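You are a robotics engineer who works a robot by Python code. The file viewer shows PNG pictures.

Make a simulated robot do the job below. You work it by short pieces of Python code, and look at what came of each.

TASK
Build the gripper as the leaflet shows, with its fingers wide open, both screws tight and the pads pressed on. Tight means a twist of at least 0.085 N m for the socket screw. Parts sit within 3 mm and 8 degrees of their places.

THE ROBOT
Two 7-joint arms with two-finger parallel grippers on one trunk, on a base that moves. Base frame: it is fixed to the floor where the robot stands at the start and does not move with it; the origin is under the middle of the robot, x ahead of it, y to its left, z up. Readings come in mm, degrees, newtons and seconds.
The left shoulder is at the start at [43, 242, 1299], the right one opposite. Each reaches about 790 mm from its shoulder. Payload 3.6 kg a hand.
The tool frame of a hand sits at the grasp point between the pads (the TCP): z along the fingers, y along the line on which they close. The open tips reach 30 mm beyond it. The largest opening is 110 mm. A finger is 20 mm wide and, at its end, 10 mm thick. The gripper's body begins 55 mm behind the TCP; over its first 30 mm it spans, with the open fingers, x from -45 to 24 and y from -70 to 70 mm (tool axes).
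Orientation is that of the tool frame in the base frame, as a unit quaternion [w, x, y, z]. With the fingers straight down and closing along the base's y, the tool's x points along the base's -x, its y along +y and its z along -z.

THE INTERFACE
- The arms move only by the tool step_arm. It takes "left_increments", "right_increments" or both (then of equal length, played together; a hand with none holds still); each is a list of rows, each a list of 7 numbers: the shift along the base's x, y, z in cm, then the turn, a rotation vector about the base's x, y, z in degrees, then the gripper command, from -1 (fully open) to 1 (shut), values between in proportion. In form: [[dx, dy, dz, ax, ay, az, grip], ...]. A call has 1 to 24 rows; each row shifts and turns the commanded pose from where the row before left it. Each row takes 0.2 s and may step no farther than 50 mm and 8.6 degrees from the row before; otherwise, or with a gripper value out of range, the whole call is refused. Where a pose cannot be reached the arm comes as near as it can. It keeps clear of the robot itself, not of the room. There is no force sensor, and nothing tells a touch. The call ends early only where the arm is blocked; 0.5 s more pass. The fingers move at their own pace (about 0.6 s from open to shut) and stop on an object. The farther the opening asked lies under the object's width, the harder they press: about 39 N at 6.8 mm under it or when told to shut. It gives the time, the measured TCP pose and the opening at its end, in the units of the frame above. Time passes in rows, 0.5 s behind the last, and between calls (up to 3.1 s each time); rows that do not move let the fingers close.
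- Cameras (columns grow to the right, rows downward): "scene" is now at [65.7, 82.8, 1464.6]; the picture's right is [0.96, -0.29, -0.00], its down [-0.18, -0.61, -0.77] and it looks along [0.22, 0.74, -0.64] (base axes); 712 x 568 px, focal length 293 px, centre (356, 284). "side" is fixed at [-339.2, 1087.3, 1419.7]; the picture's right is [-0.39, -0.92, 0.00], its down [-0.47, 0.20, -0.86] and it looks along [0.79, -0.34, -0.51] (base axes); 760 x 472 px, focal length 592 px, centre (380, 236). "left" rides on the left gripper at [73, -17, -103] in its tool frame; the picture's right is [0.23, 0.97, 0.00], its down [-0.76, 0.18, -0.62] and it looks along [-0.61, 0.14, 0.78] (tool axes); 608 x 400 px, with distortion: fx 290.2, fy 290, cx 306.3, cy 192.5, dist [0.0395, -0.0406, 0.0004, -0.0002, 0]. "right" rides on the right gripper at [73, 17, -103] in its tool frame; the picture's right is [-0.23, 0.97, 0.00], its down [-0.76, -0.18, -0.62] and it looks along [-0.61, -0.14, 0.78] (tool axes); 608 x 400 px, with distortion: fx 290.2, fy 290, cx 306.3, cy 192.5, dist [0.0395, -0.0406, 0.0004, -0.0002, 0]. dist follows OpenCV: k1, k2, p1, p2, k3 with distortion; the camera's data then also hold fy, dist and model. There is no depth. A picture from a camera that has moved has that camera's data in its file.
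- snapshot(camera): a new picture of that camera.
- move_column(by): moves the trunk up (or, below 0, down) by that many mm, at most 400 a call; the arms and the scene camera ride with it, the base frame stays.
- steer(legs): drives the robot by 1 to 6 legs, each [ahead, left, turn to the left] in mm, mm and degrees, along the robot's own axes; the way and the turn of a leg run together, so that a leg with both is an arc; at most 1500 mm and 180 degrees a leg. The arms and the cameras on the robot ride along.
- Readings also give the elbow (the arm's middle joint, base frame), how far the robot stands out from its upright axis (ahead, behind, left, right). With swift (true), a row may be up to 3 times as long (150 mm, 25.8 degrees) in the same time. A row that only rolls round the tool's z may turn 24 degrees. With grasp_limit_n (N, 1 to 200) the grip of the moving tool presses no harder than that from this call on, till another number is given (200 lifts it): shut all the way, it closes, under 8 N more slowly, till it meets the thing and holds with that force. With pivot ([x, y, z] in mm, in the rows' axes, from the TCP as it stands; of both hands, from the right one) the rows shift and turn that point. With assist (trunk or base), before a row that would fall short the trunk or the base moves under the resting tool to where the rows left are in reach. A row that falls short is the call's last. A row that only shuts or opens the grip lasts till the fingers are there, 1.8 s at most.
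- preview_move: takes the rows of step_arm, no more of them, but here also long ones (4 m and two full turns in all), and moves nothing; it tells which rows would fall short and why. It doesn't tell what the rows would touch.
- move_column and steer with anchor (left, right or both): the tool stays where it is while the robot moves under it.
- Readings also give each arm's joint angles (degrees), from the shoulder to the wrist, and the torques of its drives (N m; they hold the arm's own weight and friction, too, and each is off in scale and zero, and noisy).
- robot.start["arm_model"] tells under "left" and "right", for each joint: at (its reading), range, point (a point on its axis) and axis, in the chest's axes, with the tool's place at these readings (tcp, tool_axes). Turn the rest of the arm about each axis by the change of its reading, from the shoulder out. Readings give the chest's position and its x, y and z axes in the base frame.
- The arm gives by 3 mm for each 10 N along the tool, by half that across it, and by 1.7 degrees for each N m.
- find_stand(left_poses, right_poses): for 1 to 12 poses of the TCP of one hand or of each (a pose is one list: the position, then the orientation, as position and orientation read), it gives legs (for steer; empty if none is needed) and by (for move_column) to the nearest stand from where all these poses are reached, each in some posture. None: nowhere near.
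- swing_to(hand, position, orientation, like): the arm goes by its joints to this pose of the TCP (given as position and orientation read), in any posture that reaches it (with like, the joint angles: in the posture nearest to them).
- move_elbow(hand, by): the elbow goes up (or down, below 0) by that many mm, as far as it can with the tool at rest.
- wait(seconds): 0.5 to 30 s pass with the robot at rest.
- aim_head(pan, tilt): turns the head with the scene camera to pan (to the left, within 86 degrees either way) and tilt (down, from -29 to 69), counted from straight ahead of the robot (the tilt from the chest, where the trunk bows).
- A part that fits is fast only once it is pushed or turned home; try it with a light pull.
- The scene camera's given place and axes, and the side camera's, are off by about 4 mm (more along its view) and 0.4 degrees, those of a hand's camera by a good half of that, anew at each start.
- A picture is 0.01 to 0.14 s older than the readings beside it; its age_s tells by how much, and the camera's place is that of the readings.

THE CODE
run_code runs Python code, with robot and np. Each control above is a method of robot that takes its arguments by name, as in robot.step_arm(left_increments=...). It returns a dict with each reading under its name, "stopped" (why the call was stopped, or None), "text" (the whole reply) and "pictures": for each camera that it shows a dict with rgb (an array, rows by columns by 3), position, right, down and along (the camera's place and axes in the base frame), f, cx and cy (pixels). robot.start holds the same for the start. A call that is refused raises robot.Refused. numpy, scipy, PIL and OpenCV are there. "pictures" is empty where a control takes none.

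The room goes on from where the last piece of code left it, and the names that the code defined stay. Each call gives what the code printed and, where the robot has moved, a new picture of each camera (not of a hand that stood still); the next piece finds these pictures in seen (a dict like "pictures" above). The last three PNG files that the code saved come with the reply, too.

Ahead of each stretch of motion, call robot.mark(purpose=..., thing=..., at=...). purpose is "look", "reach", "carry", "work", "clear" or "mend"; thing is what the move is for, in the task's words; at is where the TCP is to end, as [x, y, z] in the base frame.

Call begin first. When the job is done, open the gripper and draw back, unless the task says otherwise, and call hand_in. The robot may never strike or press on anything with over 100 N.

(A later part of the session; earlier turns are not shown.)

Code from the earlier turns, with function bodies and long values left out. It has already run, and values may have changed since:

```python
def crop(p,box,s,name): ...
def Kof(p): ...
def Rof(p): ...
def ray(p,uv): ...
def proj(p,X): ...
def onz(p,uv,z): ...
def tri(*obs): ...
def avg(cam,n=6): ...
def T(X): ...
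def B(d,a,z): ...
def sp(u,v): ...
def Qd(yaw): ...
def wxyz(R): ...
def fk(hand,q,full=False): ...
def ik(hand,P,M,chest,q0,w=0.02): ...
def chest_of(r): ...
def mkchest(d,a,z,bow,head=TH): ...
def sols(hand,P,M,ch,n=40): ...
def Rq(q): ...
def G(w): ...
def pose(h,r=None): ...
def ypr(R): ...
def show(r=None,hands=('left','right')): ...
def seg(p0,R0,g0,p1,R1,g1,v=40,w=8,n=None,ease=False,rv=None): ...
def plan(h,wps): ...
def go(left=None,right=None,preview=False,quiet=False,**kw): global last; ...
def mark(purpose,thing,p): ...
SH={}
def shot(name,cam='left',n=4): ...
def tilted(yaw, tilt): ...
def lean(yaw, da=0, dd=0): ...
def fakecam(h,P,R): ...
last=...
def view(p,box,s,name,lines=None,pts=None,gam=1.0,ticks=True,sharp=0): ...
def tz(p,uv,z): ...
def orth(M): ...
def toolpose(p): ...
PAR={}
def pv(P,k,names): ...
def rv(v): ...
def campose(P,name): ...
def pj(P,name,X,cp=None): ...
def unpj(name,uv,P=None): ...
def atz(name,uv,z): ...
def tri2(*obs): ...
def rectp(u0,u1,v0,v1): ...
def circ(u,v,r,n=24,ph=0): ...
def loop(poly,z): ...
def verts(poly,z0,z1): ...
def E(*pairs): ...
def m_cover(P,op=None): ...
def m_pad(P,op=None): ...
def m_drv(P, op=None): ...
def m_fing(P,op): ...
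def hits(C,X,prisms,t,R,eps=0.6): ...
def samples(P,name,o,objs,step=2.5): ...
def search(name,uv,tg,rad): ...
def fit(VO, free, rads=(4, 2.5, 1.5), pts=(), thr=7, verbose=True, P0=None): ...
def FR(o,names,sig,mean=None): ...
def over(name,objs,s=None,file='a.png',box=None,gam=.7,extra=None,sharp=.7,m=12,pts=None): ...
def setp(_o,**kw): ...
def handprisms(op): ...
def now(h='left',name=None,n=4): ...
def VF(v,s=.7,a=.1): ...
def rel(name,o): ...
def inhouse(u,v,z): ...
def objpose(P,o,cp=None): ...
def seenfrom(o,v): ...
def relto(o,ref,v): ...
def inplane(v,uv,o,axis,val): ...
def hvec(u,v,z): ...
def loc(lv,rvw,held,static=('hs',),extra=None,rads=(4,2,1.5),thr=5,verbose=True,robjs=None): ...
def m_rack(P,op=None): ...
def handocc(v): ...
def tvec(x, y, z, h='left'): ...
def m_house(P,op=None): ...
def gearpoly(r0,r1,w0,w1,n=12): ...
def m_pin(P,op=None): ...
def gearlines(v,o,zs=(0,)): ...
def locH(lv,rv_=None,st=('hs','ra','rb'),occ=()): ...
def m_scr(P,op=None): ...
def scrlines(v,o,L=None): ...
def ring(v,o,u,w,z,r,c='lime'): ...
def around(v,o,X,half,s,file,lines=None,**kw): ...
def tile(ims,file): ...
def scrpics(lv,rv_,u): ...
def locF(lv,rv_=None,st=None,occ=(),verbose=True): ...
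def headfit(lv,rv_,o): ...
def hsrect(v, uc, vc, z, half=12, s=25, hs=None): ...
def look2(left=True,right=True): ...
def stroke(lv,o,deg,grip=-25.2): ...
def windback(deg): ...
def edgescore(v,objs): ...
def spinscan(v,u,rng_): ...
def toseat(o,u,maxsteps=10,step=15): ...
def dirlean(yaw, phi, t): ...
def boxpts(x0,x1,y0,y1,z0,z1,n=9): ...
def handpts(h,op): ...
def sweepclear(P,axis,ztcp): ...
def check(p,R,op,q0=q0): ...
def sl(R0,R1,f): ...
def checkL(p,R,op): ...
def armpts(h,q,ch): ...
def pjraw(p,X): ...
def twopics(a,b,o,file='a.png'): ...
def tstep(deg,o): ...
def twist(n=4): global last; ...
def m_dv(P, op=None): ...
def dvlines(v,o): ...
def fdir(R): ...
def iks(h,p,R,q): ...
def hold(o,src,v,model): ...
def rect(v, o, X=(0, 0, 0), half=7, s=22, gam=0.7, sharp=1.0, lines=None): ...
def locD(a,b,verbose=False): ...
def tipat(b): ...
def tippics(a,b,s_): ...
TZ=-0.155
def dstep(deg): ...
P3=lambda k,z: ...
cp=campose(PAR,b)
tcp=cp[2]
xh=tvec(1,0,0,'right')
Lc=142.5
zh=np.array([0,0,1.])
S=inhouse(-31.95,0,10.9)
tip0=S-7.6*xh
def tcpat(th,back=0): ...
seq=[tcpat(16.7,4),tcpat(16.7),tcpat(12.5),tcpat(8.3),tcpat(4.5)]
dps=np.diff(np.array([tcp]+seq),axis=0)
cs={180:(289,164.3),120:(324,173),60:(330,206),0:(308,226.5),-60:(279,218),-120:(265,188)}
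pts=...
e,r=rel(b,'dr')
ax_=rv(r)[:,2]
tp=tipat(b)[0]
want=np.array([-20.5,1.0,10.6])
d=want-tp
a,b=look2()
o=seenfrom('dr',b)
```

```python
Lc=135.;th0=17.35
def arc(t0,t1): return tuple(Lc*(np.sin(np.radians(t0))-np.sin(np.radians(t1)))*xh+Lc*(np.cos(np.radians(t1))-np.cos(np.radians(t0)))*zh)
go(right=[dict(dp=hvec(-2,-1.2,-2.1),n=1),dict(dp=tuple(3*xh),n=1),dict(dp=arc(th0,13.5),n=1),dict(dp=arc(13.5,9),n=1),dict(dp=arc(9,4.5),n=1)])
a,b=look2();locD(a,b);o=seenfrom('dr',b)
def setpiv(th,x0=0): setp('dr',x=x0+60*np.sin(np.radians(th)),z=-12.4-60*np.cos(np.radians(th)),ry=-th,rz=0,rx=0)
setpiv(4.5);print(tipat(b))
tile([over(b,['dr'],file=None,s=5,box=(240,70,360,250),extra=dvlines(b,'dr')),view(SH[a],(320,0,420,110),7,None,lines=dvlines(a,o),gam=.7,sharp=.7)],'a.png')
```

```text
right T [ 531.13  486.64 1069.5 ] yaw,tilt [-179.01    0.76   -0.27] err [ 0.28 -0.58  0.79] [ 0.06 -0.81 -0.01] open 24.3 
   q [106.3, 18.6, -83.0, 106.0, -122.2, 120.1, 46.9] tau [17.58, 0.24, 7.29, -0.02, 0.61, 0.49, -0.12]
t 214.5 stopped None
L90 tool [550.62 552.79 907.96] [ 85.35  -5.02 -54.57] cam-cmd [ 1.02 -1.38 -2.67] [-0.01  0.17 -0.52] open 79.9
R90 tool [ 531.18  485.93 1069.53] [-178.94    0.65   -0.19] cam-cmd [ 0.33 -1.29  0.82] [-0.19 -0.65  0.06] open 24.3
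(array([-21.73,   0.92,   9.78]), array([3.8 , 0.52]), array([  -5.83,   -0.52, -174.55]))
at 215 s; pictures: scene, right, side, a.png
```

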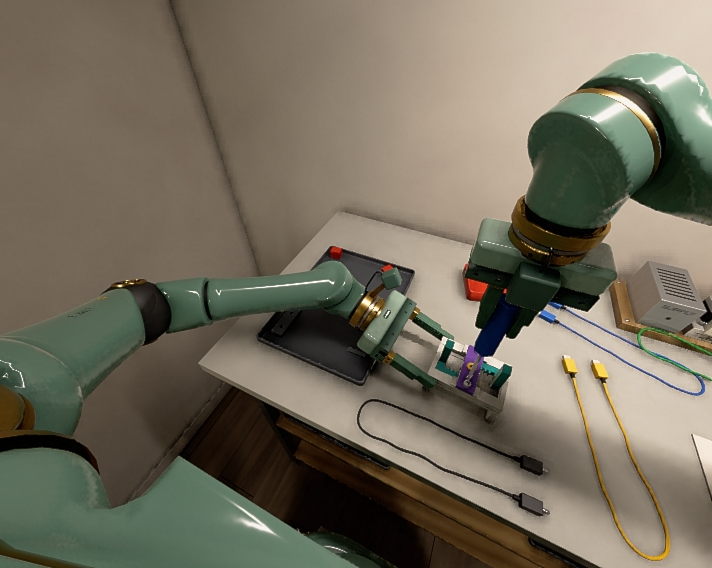

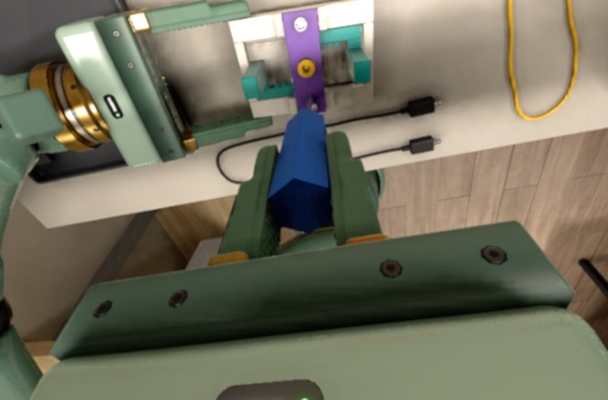

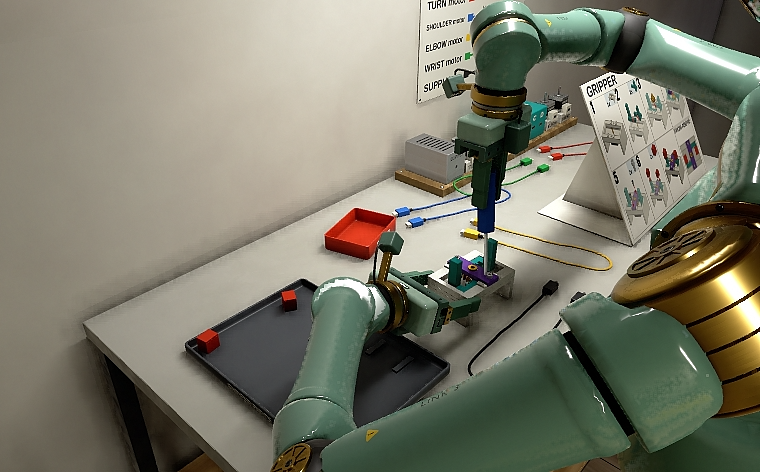

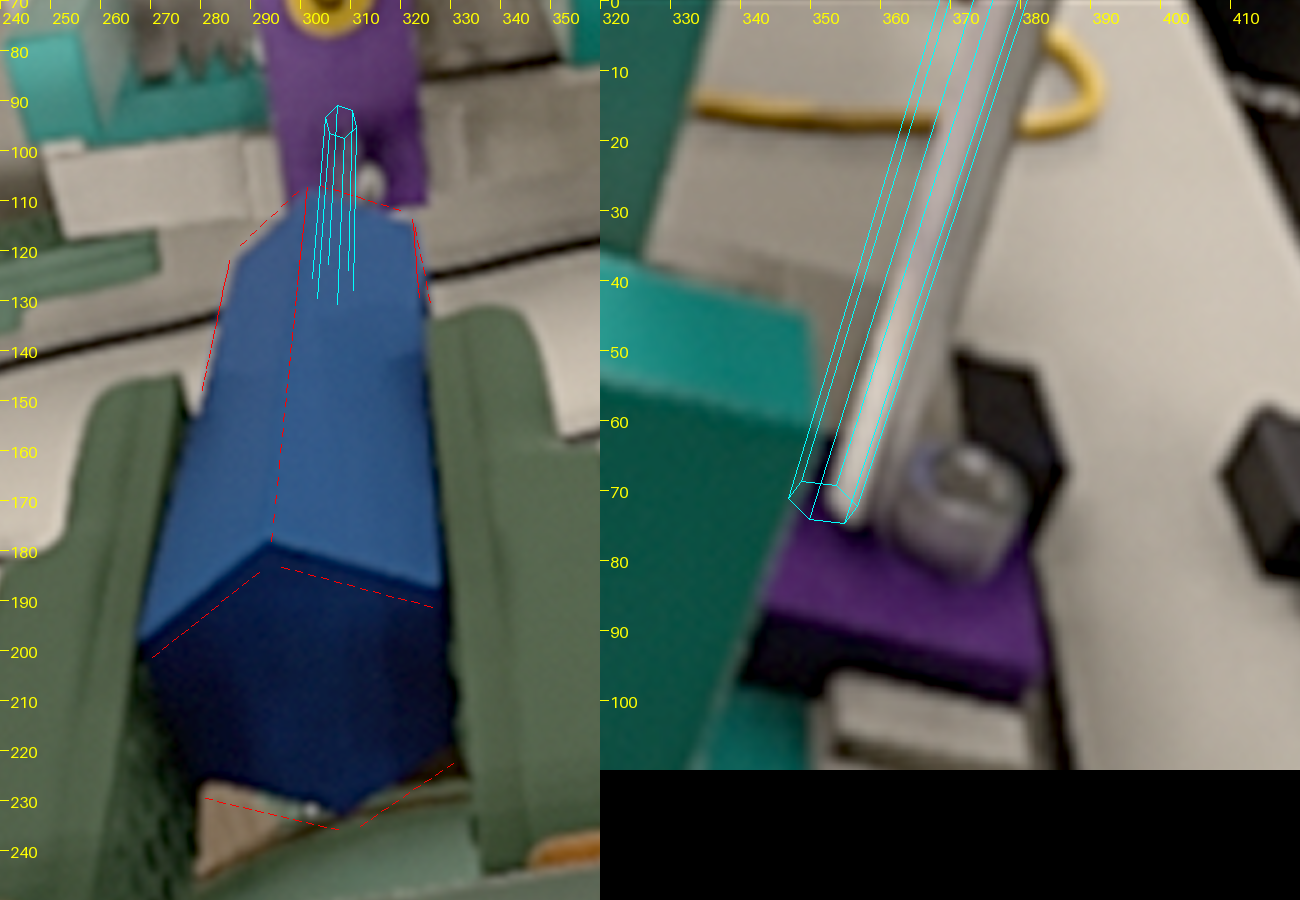

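```python
def drfit(cs,tipuv=None,front=None,tipR=None):
    pts=[(b,'dr',P3(k,90),np.array(v,float),1.) for k,v in cs.items()]
    if tipuv: pts.append((a,seenfrom('dr',b),[0,0,-75],np.array(tipuv,float),.4))
    if front: pts+=[(b,'dr',P3(k,0),np.array(v,float),1.) for k,v in front.items()]
    fit({},{'dr.x':8,'dr.y':(.2,-.1),'dr.z':6,'dr.rx':(.15,0),'dr.ry':6,'dr.rz':(.3,0)},rads=(2,),pts=pts)
    e,r=rel(b,'dr');ax_=rv(r)[:,2];print('x at grip',(e+(-10-e[2])/ax_[2]*ax_)[0],'tip in hand',e-75*ax_,'tip',tipat(b))
drfit({180:(294,178),120:(328.5,187),0:(309,233),-120:(268,198)},(357.5,73.3),{120:(322,114.5)})
tile([over(b,['dr'],file=None,s=5,box=(240,70,360,250),extra=dvlines(b,'dr')),view(SH[a],(320,0,420,110),7,None,lines=dvlines(a,o),gam=.7,sharp=.7)],'a.png')
```

```text
dr x=5.78(0.22) y=-0.01(0.15) z=-72.62(0.27) rx=-0.08(0.12) ry=-6.26(0.11) rz=-0.08(0.28)
x at grip -1.089435874591996 tip in hand [  13.96   -0.12 -147.17] tip (array([-25.1 ,   0.77,   9.56]), array([5.55, 0.6 ]), array([  -8.52,   -0.52, -174.52]))
at 215 s; pictures: a.png
```

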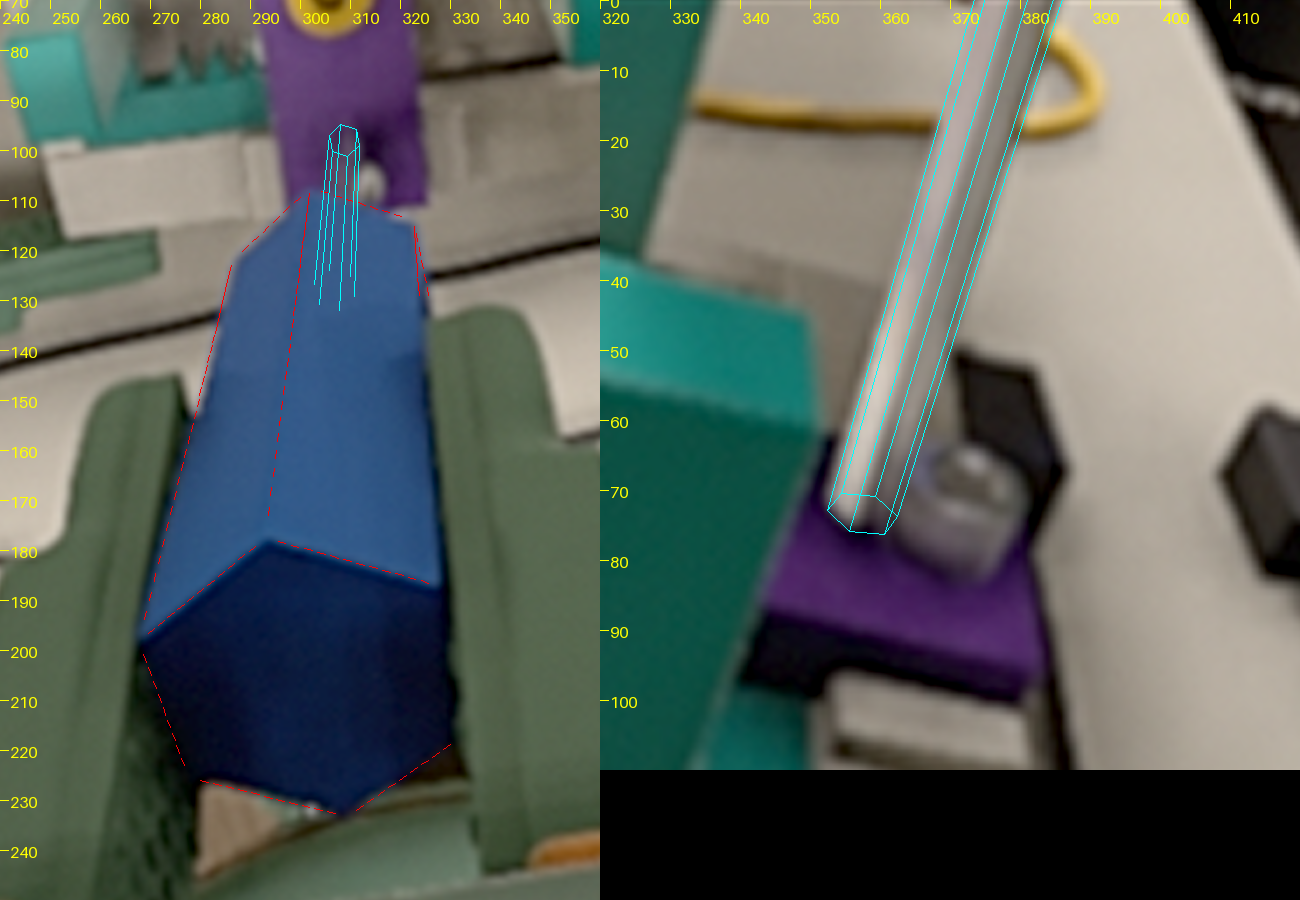

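```python
go(right=[dict(dp=tuple(14*xh+1.2*zh),n=2)])
a,b=look2();locD(a,b);o=seenfrom('dr',b)
setp('dr',x=-.6,z=-73,ry=-.35);print(tipat(b))
tile([over(b,['dr'],file=None,s=5,box=(240,70,360,250),extra=dvlines(b,'dr')),view(SH[a],(320,0,420,110),7,None,lines=dvlines(a,o),gam=.7,sharp=.7)],'a.png')
```

```text
right T [ 519.13  485.81 1070.6 ] yaw,tilt [-179.01    0.47    0.02] err [ 2.27 -1.17  0.69] [ 0.21 -0.42 -0.01] open 24.3 
   q [106.0, 19.0, -82.2, 108.7, -121.9, 120.4, 49.1] tau [18.57, 0.57, 6.28, 0.27, 0.7, 0.74, -0.12]
t 215.3 stopped None
L91 tool [550.69 552.8  908.03] [ 85.36  -5.02 -54.56] cam-cmd [ 1.1  -1.36 -2.6 ] [ 0.02  0.17 -0.53] open 79.9
R91 tool [ 518.68  485.28 1070.  ] [-179.01    0.46   -0.06] cam-cmd [ 1.83 -1.7   0.09] [-0.06 -0.46 -0.01] open 24.3
(array([-24.3 ,   0.75,  10.01]), array([-0.1, -0.1]), array([   0.16,    0.14, -174.69]))
at 215 s; pictures: scene, right, side, a.png
```

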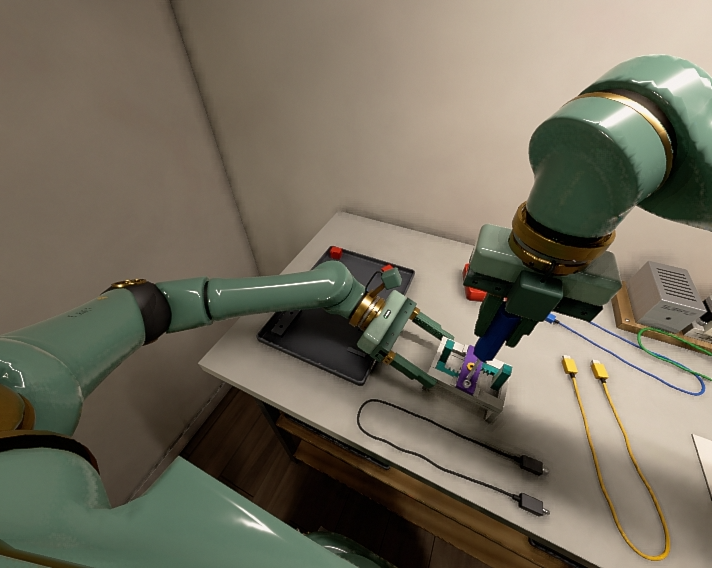

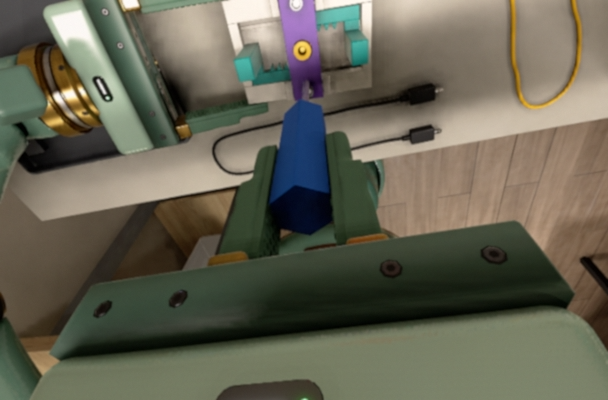

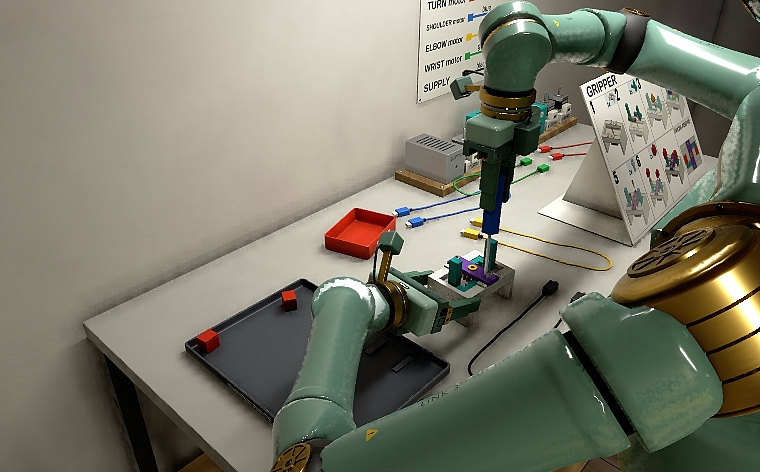

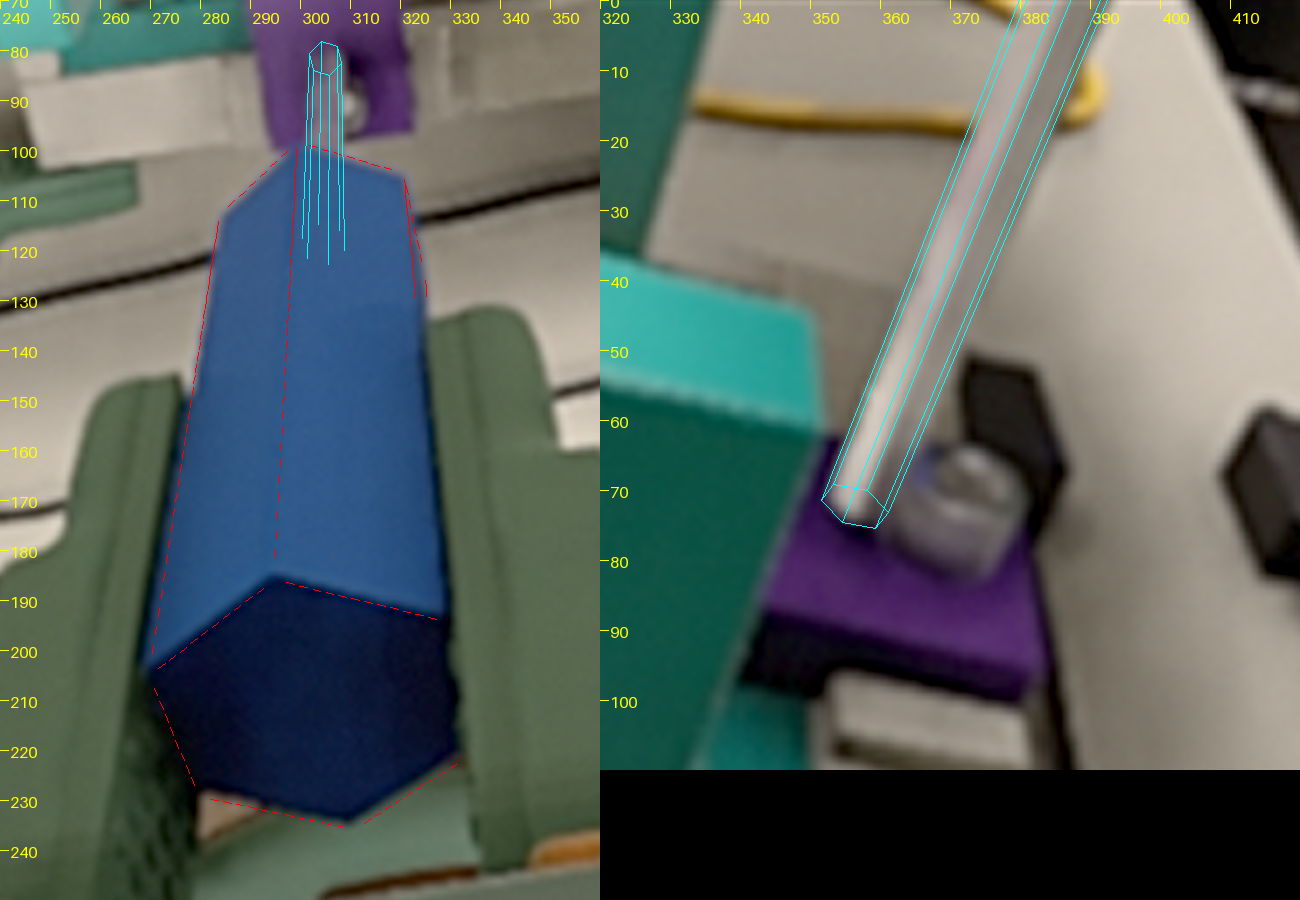

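```python
drfit({180:(294.5,185),120:(329,193.5),0:(309,234),-120:(268.5,203.5)},(356.5,72.3),{120:(320.5,106)})
def hexang(v,o):
    I=np.array(rect(v,o,half=7,s=20,gam=1.,sharp=0).convert('RGB')).astype(float);g=I[...,1]
    m=g>(np.percentile(g,85)+np.percentile(g,10))/2.2
    from scipy import ndimage as ni
    m=ni.binary_fill_holes(m);lab,_=ni.label(m);m=lab==lab[140,140];cy,cx=ni.center_of_mass(m);out=[]
    th=np.radians(np.arange(0,360,3))
    for r in (2.6,2.9,3.2,3.5):
        s=ni.map_coordinates(g,[cy-20*r*np.cos(th),cx-20*r*np.sin(th)],order=1);c=np.mean(-s*np.exp(6j*th));out.append((round(np.degrees(np.angle(c))/6),round(abs(c),1)))
    return out,np.round([(140-cy)/20,(140-cx)/20],1)
for v,o_ in(('R70','sa'),('R72','sa'),('R87','sa'),('R88','sa'),('R89','sa'),('R90','sa'),('R80','sb'),('R81','sb'),('R88','sb')): print(v,o_,hexang(v,o_))
tile([rect('R88','sb',s=40,sharp=2,gam=1),rect('R89','sa',s=40,sharp=2,gam=1)],'a.png')
```

```text
dr x=-0.80(0.22) y=-0.10(0.15) z=-73.05(0.28) rx=0.03(0.12) ry=-0.61(0.12) rz=-0.14(0.28)
x at grip -1.4636035880665776 tip in hand [  -0.     -0.06 -148.05] tip (array([-24.44,   0.68,   9.96]), array([0.14, 0.04]), array([  -0.22,   -0.05, -174.76]))
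R70 sa ([(-10, np.float64(2.0)), (-13, np.float64(3.7)), (-13, np.float64(2.6)), (-13, np.float64(0.7))], array([0.9, 0. ]))
R72 sa ([(-23, np.float64(7.2)), (-20, np.float64(5.0)), (-8, np.float64(1.7)), (-1, np.float64(1.6))], array([ 1. , -0.1]))
R87 sa ([(-4, np.float64(1.1)), (-2, np.float64(1.2)), (-1, np.float64(1.6)), (-2, np.float64(2.2))], array([1. , 1.1]))
R88 sa ([(-22, np.float64(2.0)), (-21, np.float64(2.1)), (-22, np.float64(1.9)), (-20, np.float64(1.3))], array([0.9, 0.4]))
R89 sa ([(6, np.float64(0.8)), (4, np.float64(1.1)), (2, np.float64(1.2)), (2, np.float64(0.9))], array([ 1.7, -0.1]))
R90 sa ([(-17, np.float64(1.2)), (-17, np.float64(1.1)), (-16, np.float64(1.1)), (-12, np.float64(1.0))], array([-0.1, -0.2]))
R80 sb ([(-5, np.float64(0.4)), (5, np.float64(1.1)), (6, np.float64(2.1)), (5, np.float64(2.2))], array([-1.8,  0.5]))
R81 sb ([(-21, np.float64(0.8)), (-22, np.float64(1.0)), (-22, np.float64(0.6)), (-20, np.float64(0.2))], array([ 1.9, -0. ]))
R88 sb ([(-1, np.float64(0.1)), (-12, np.float64(0.2)), (-5, np.float64(0.2)), (-2, np.float64(0.3))], array([-0.9,  0.1]))
at 215 s; pictures: a.png
```

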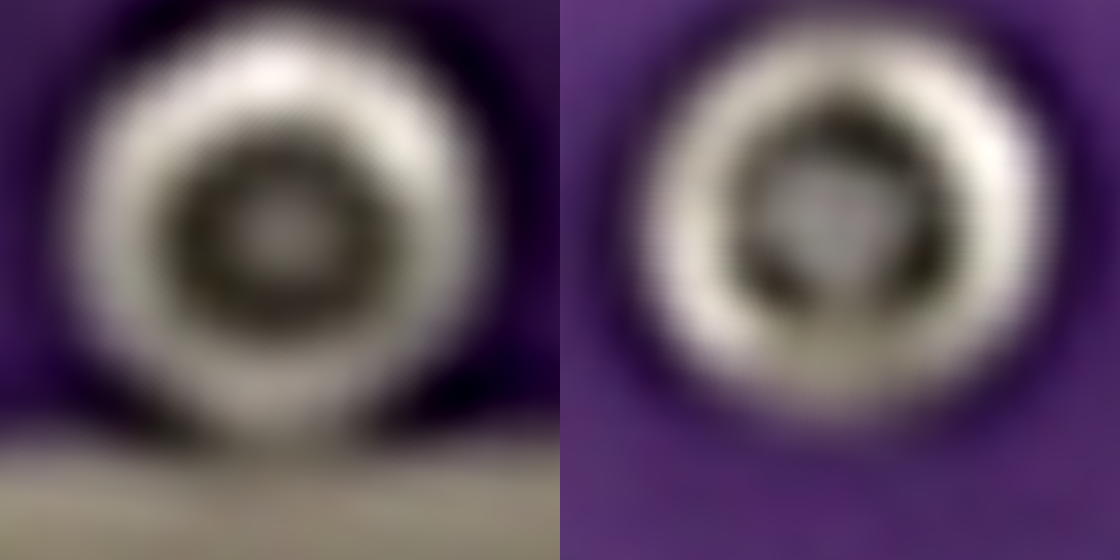

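```python
mark('work','second socket screw',tuple(inhouse(-32,0,13.85+145)))
go(right=[dict(dp=tuple(-2.6*xh+2*zh),n=1),dict(dp=(0,0,6.5),n=1),dict(dp=hvec(-7.2,-.6,-1.2),roll=-8,n=2)],grasp_limit_n=200)
a,b=look2();locD(a,b);print(tipat(b))
tippics(a,b,'sb')
```

```text
right T [ 512.13  485.13 1077.9 ] yaw,tilt [173.06  -0.52   0.26] err [-0.1  -1.84  0.69] [0.03 0.58 0.06] open 23.6 
   q [105.8, 19.0, -80.6, 109.0, -121.7, 122.3, 56.6] tau [20.11, 0.87, 6.83, -0.68, -0.2, 0.17, -0.17]
t 216.6 stopped None
L92 tool [550.6  550.61 909.85] [ 85.99  -4.62 -54.55] cam-cmd [ 1.01 -3.55 -0.78] [ 0.17  0.22 -0.09] open 79.9
R92 tool [ 512.21  485.4  1078.15] [173.05  -0.55   0.16] cam-cmd [-0.01 -1.57  0.94] [0.16 0.55 0.05] open 23.6
(array([-33.67,   0.15,  16.72]), array([ 1.18, -0.17]), array([  1.83,  -0.22, 176.84]))
at 217 s; pictures: scene, right, side, a.png, b.png
```

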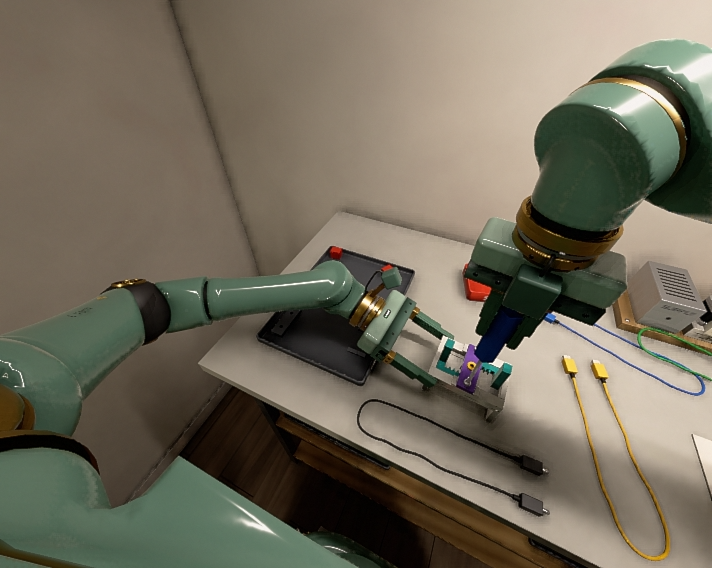

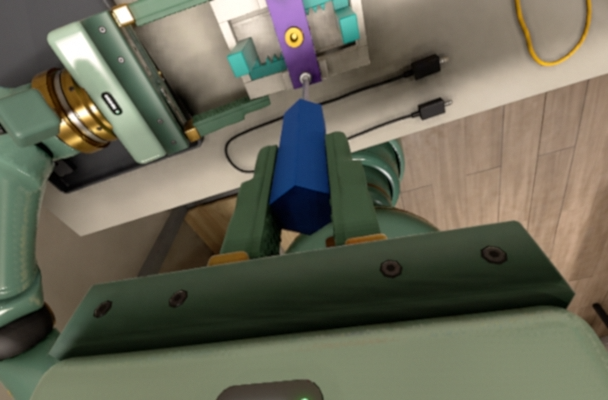

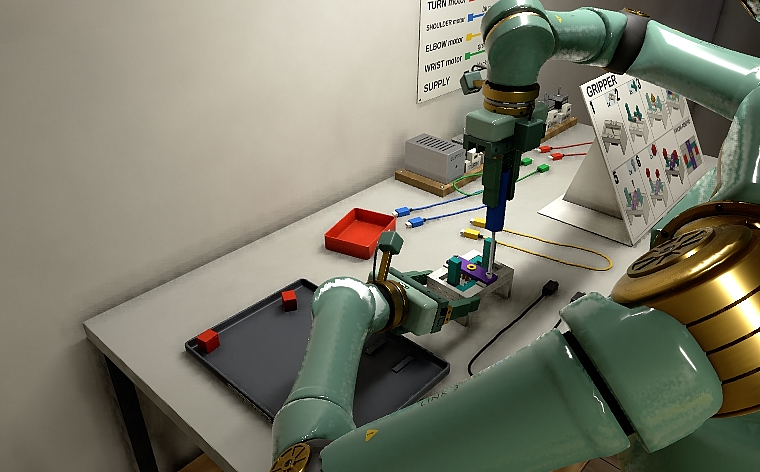

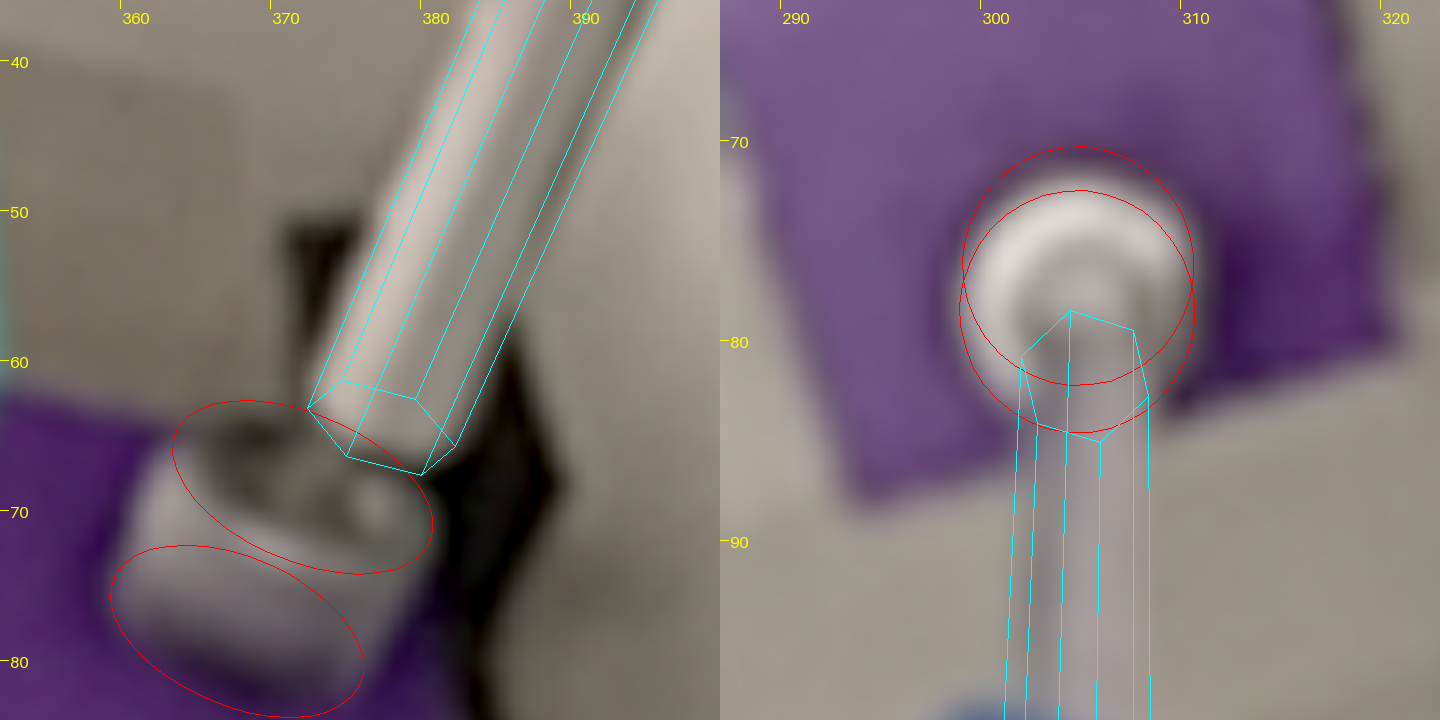

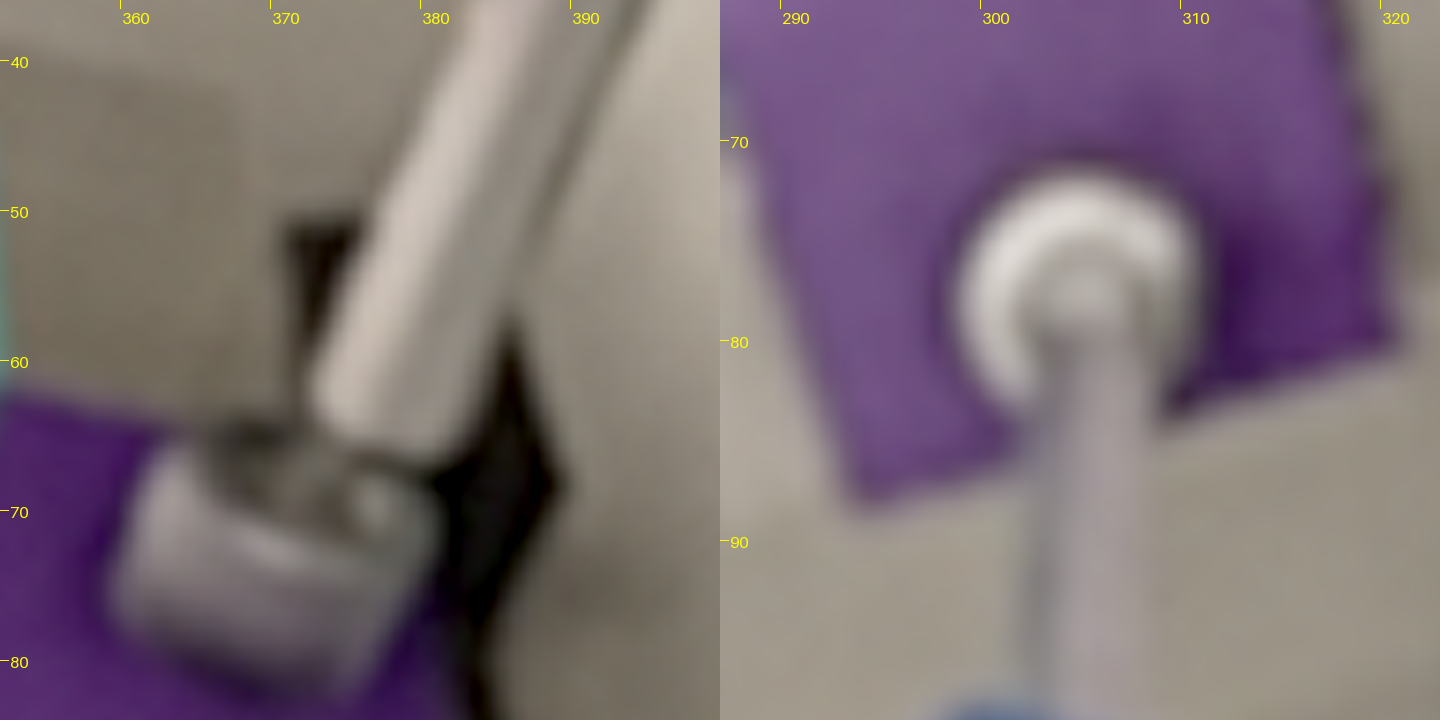

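```python
go(right=[dict(dp=hvec(1.4,-.1,-2.2),n=1)])
a,b=look2();locD(a,b);print(tipat(b))
tippics(a,b,'sb')
```

```text
right T [ 513.64  485.32 1075.2 ] yaw,tilt [173.06  -0.41   0.23] err [ 0.02 -1.45  0.19] [0.04 0.47 0.06] open 23.6 
   q [105.5, 19.1, -80.8, 109.0, -121.9, 122.0, 56.6] tau [20.07, 1.3, 6.64, -0.15, -0.17, 0.17, -0.14]
t 217.8 stopped None
L93 tool [550.6  550.61 909.85] [ 85.97  -4.63 -54.55] cam-cmd [ 1.01 -3.55 -0.78] [ 0.16  0.22 -0.1 ] open 79.9
R93 tool [ 514.75  484.98 1075.32] [173.21  -0.45   0.15] cam-cmd [ 1.13 -1.8   0.31] [0.15 0.45 0.21] open 23.6
(array([-32.94,  -0.03,  13.98]), array([ 1.11, -0.17]), array([  1.72,  -0.21, 176.96]))
at 218 s; pictures: scene, side, a.png, b.png
```

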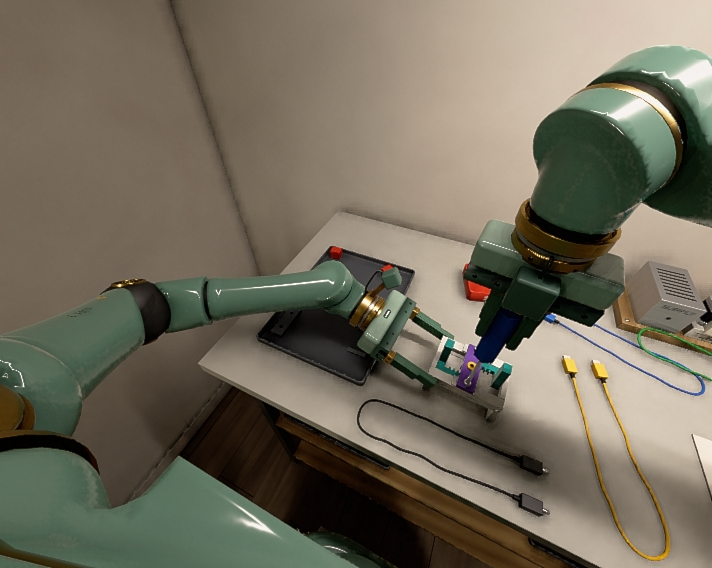

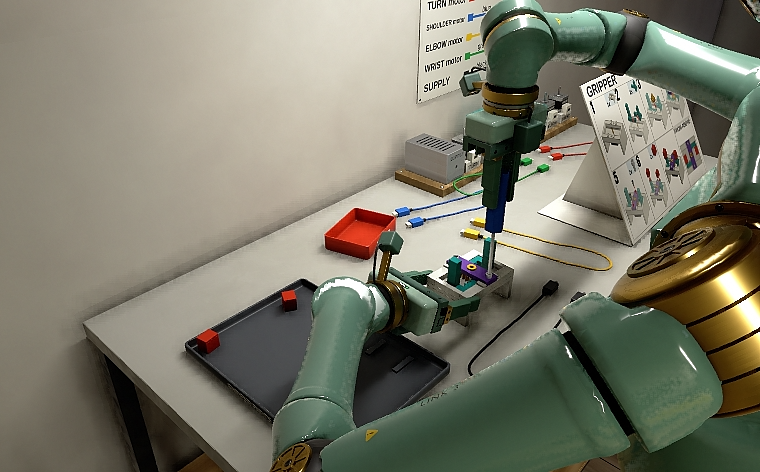

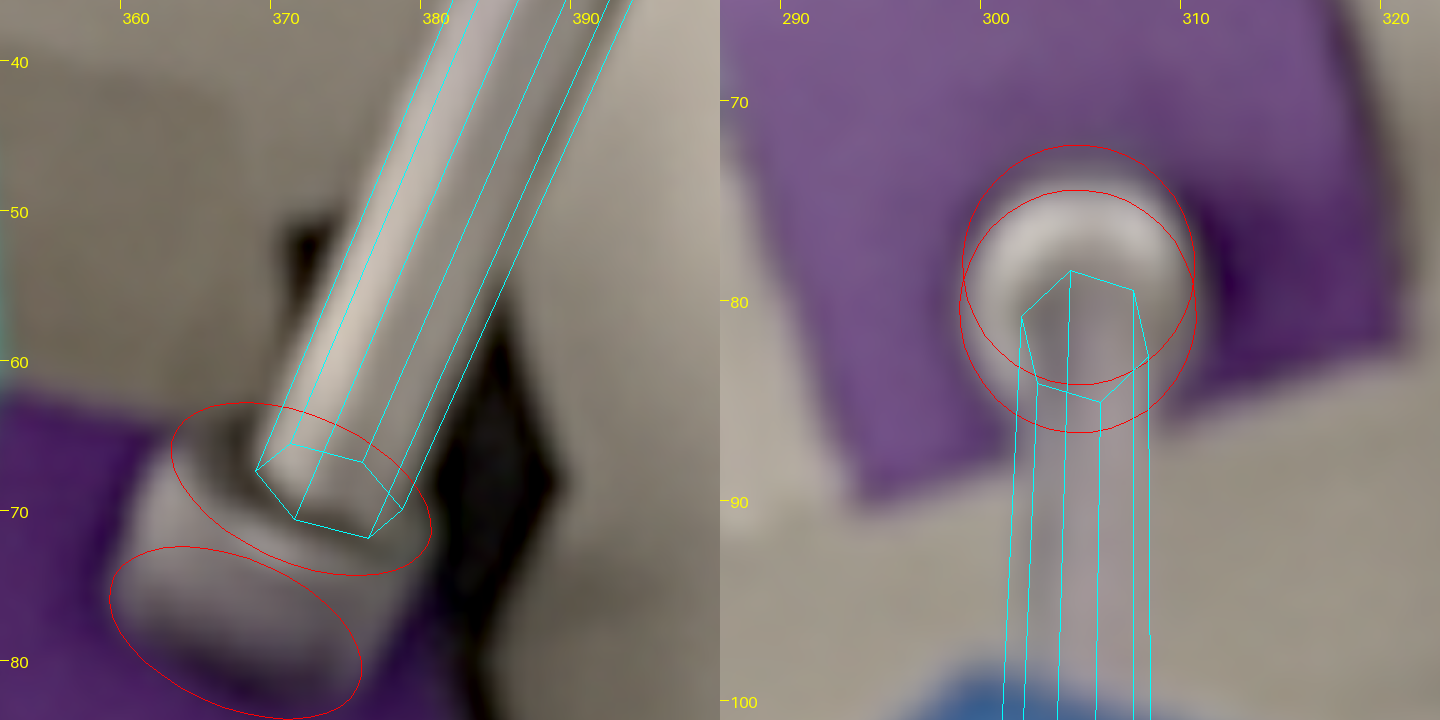

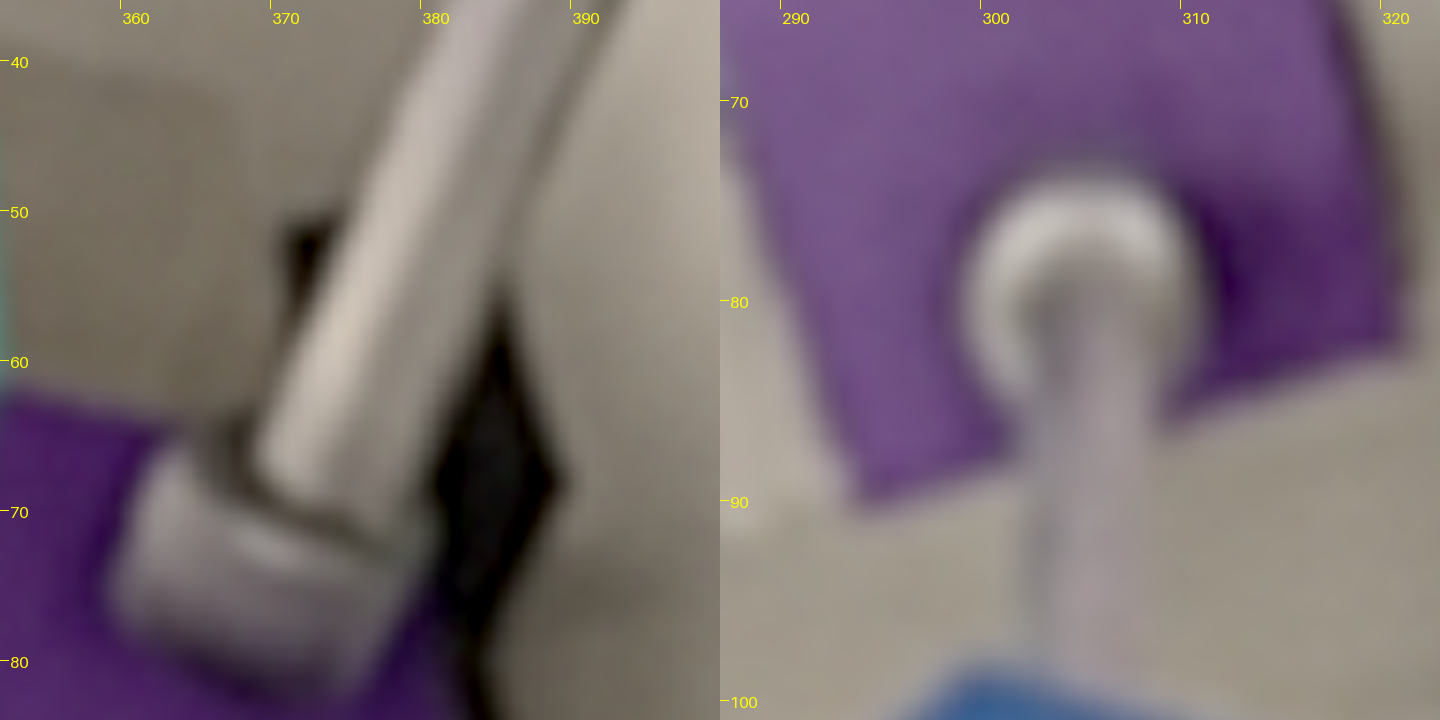

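```python
go(right=[dict(dp=hvec(1.1,0,.3),n=1),dict(n=1),dict(dp=hvec(.3,0,-4.3),n=2)])
a,b=look2();locD(a,b);print(tipat(b))
tippics(a,b,'sb')
```

```text
right T [ 515.73  484.6  1073.2 ] yaw,tilt [173.06  -0.63   0.3 ] err [ 0.71 -2.08  2.19] [0.01 0.7  0.06] open 23.6 
   q [105.4, 19.0, -81.0, 108.5, -121.9, 121.8, 56.2] tau [17.29, 0.8, 5.33, -0.42, -0.38, -0.2, -0.22]
t 218.7 stopped None
L94 tool [550.53 550.7  909.68] [ 85.93  -4.61 -54.58] cam-cmd [ 0.94 -3.47 -0.95] [ 0.06  0.21 -0.09] open 79.9
R94 tool [ 516.09  485.53 1073.38] [173.    -0.5    0.16] cam-cmd [ 1.08 -1.15  2.37] [ 0.16  0.5  -0.  ] open 23.6
(array([-31.39,   0.54,  13.13]), array([ 1.14, -0.18]), array([  1.76,  -0.22, 176.78]))
at 219 s; pictures: scene, side, a.png, b.png
```

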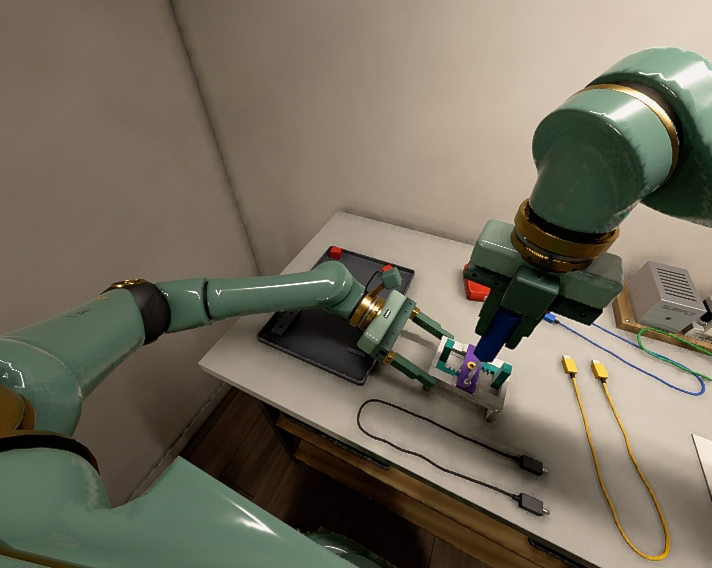

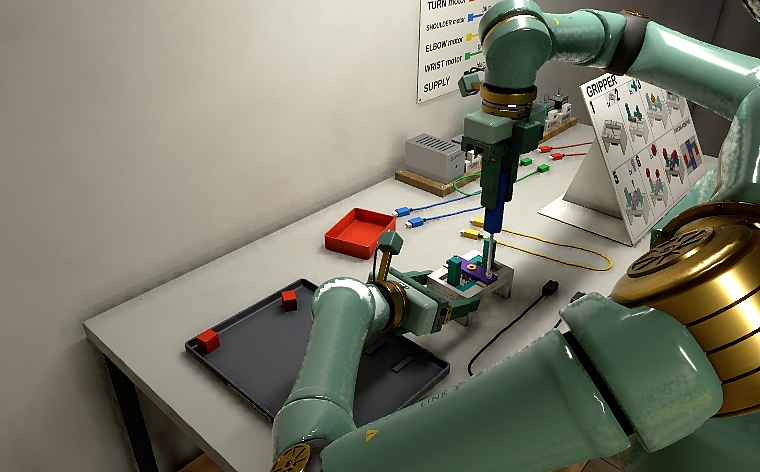

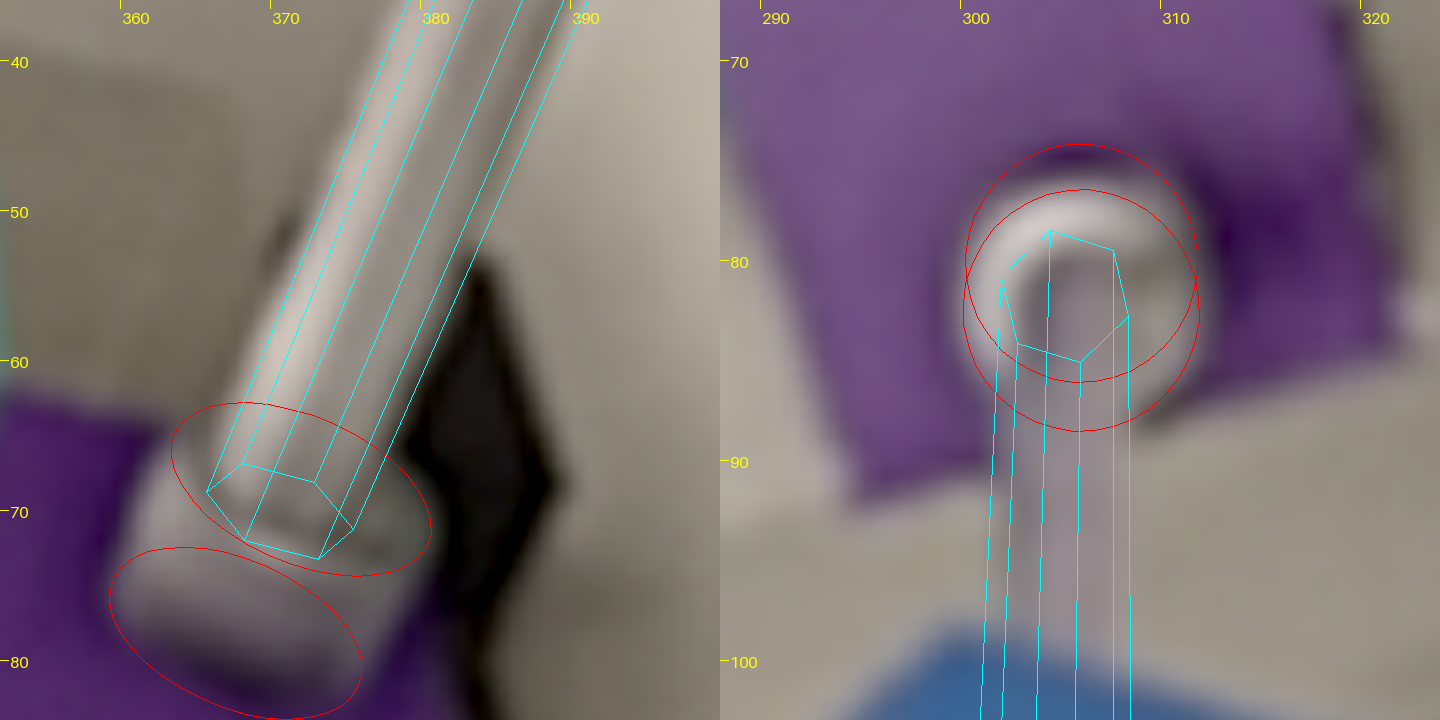

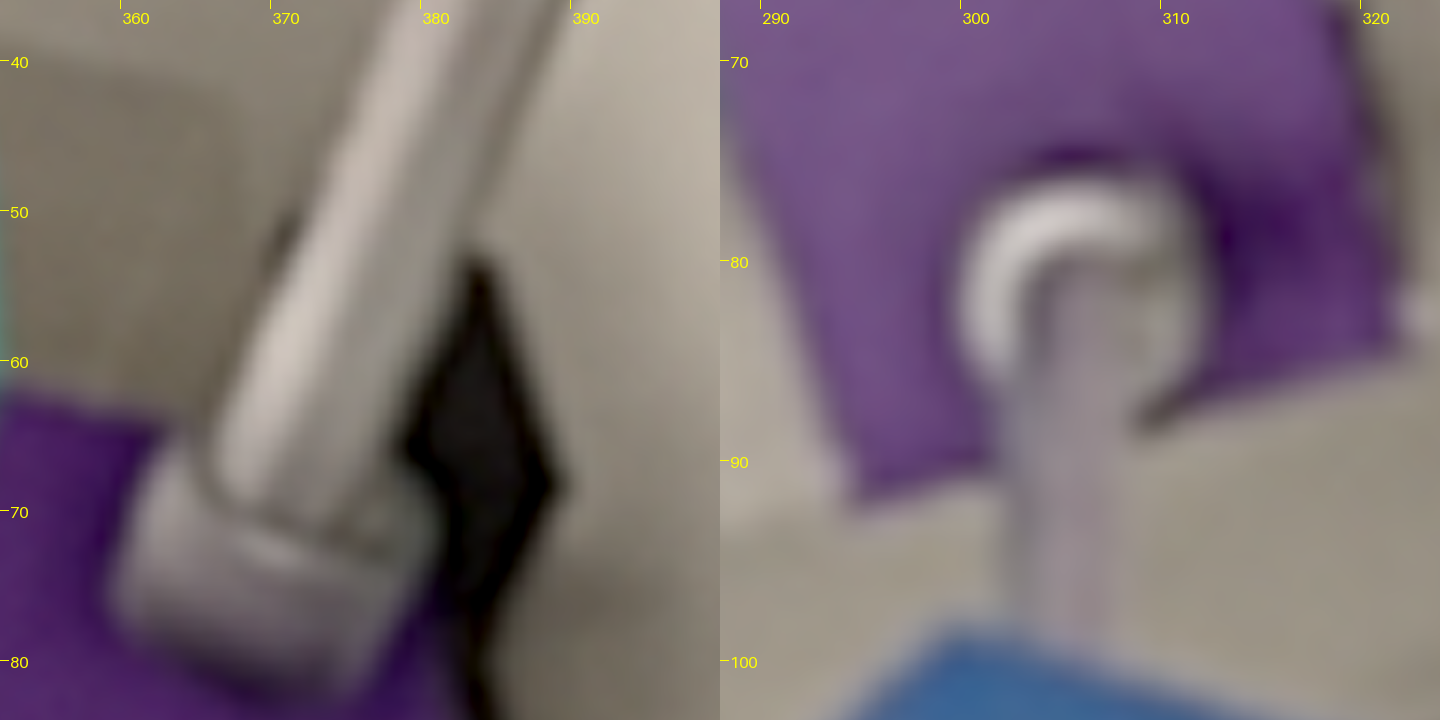

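```python
TURN=[0.];HIST=[]
go(right=[dict(dp=hvec(-.6,-.6,0),roll=-6,n=1)]);TURN[0]+=6
z0=1073.2
for i in range(8):
    if last['right_position'][2]<z0-1.5 or last['right_joint torques'][6]-TZ>.12: break
    dstep(7)
a,b=look2();locD(a,b);print(tipat(b))
tippics(a,b,'sb')
```

```text
right T [ 514.27  484.05 1072.7 ] yaw,tilt [166.95  -0.51   0.29] err [-0.1  -2.07  1.69] [ 0.06  0.58 -0.05] open 23.6 
   q [104.7, 19.1, -80.3, 108.8, -122.7, 122.6, 62.0] tau [18.71, 0.58, 5.36, -0.4, -0.47, -0.05, -0.15]
t 219.4 stopped None
turn 13.0 twist 0.02 lag -0.17 open 23.6 z 1072.5 J1 19.47
turn 20.0 twist 0.04 lag 0.06 open 23.6 z 1070.7 J1 19.88
L95 tool [550.71 550.35 909.98] [ 86.08  -4.52 -54.55] cam-cmd [ 1.12 -3.82 -0.65] [0.22 0.21 0.01] open 79.9
R95 tool [ 515.4   485.03 1072.05] [152.98  -0.09   0.31] cam-cmd [ 1.03 -1.09  1.04] [ 0.31  0.09 -0.02] open 23.6
(array([-32.15,   0.25,  10.82]), array([ 0.67, -0.5 ]), array([  1.06,  -0.49, 156.59]))
at 221 s; pictures: scene, right, side, a.png, b.png
```

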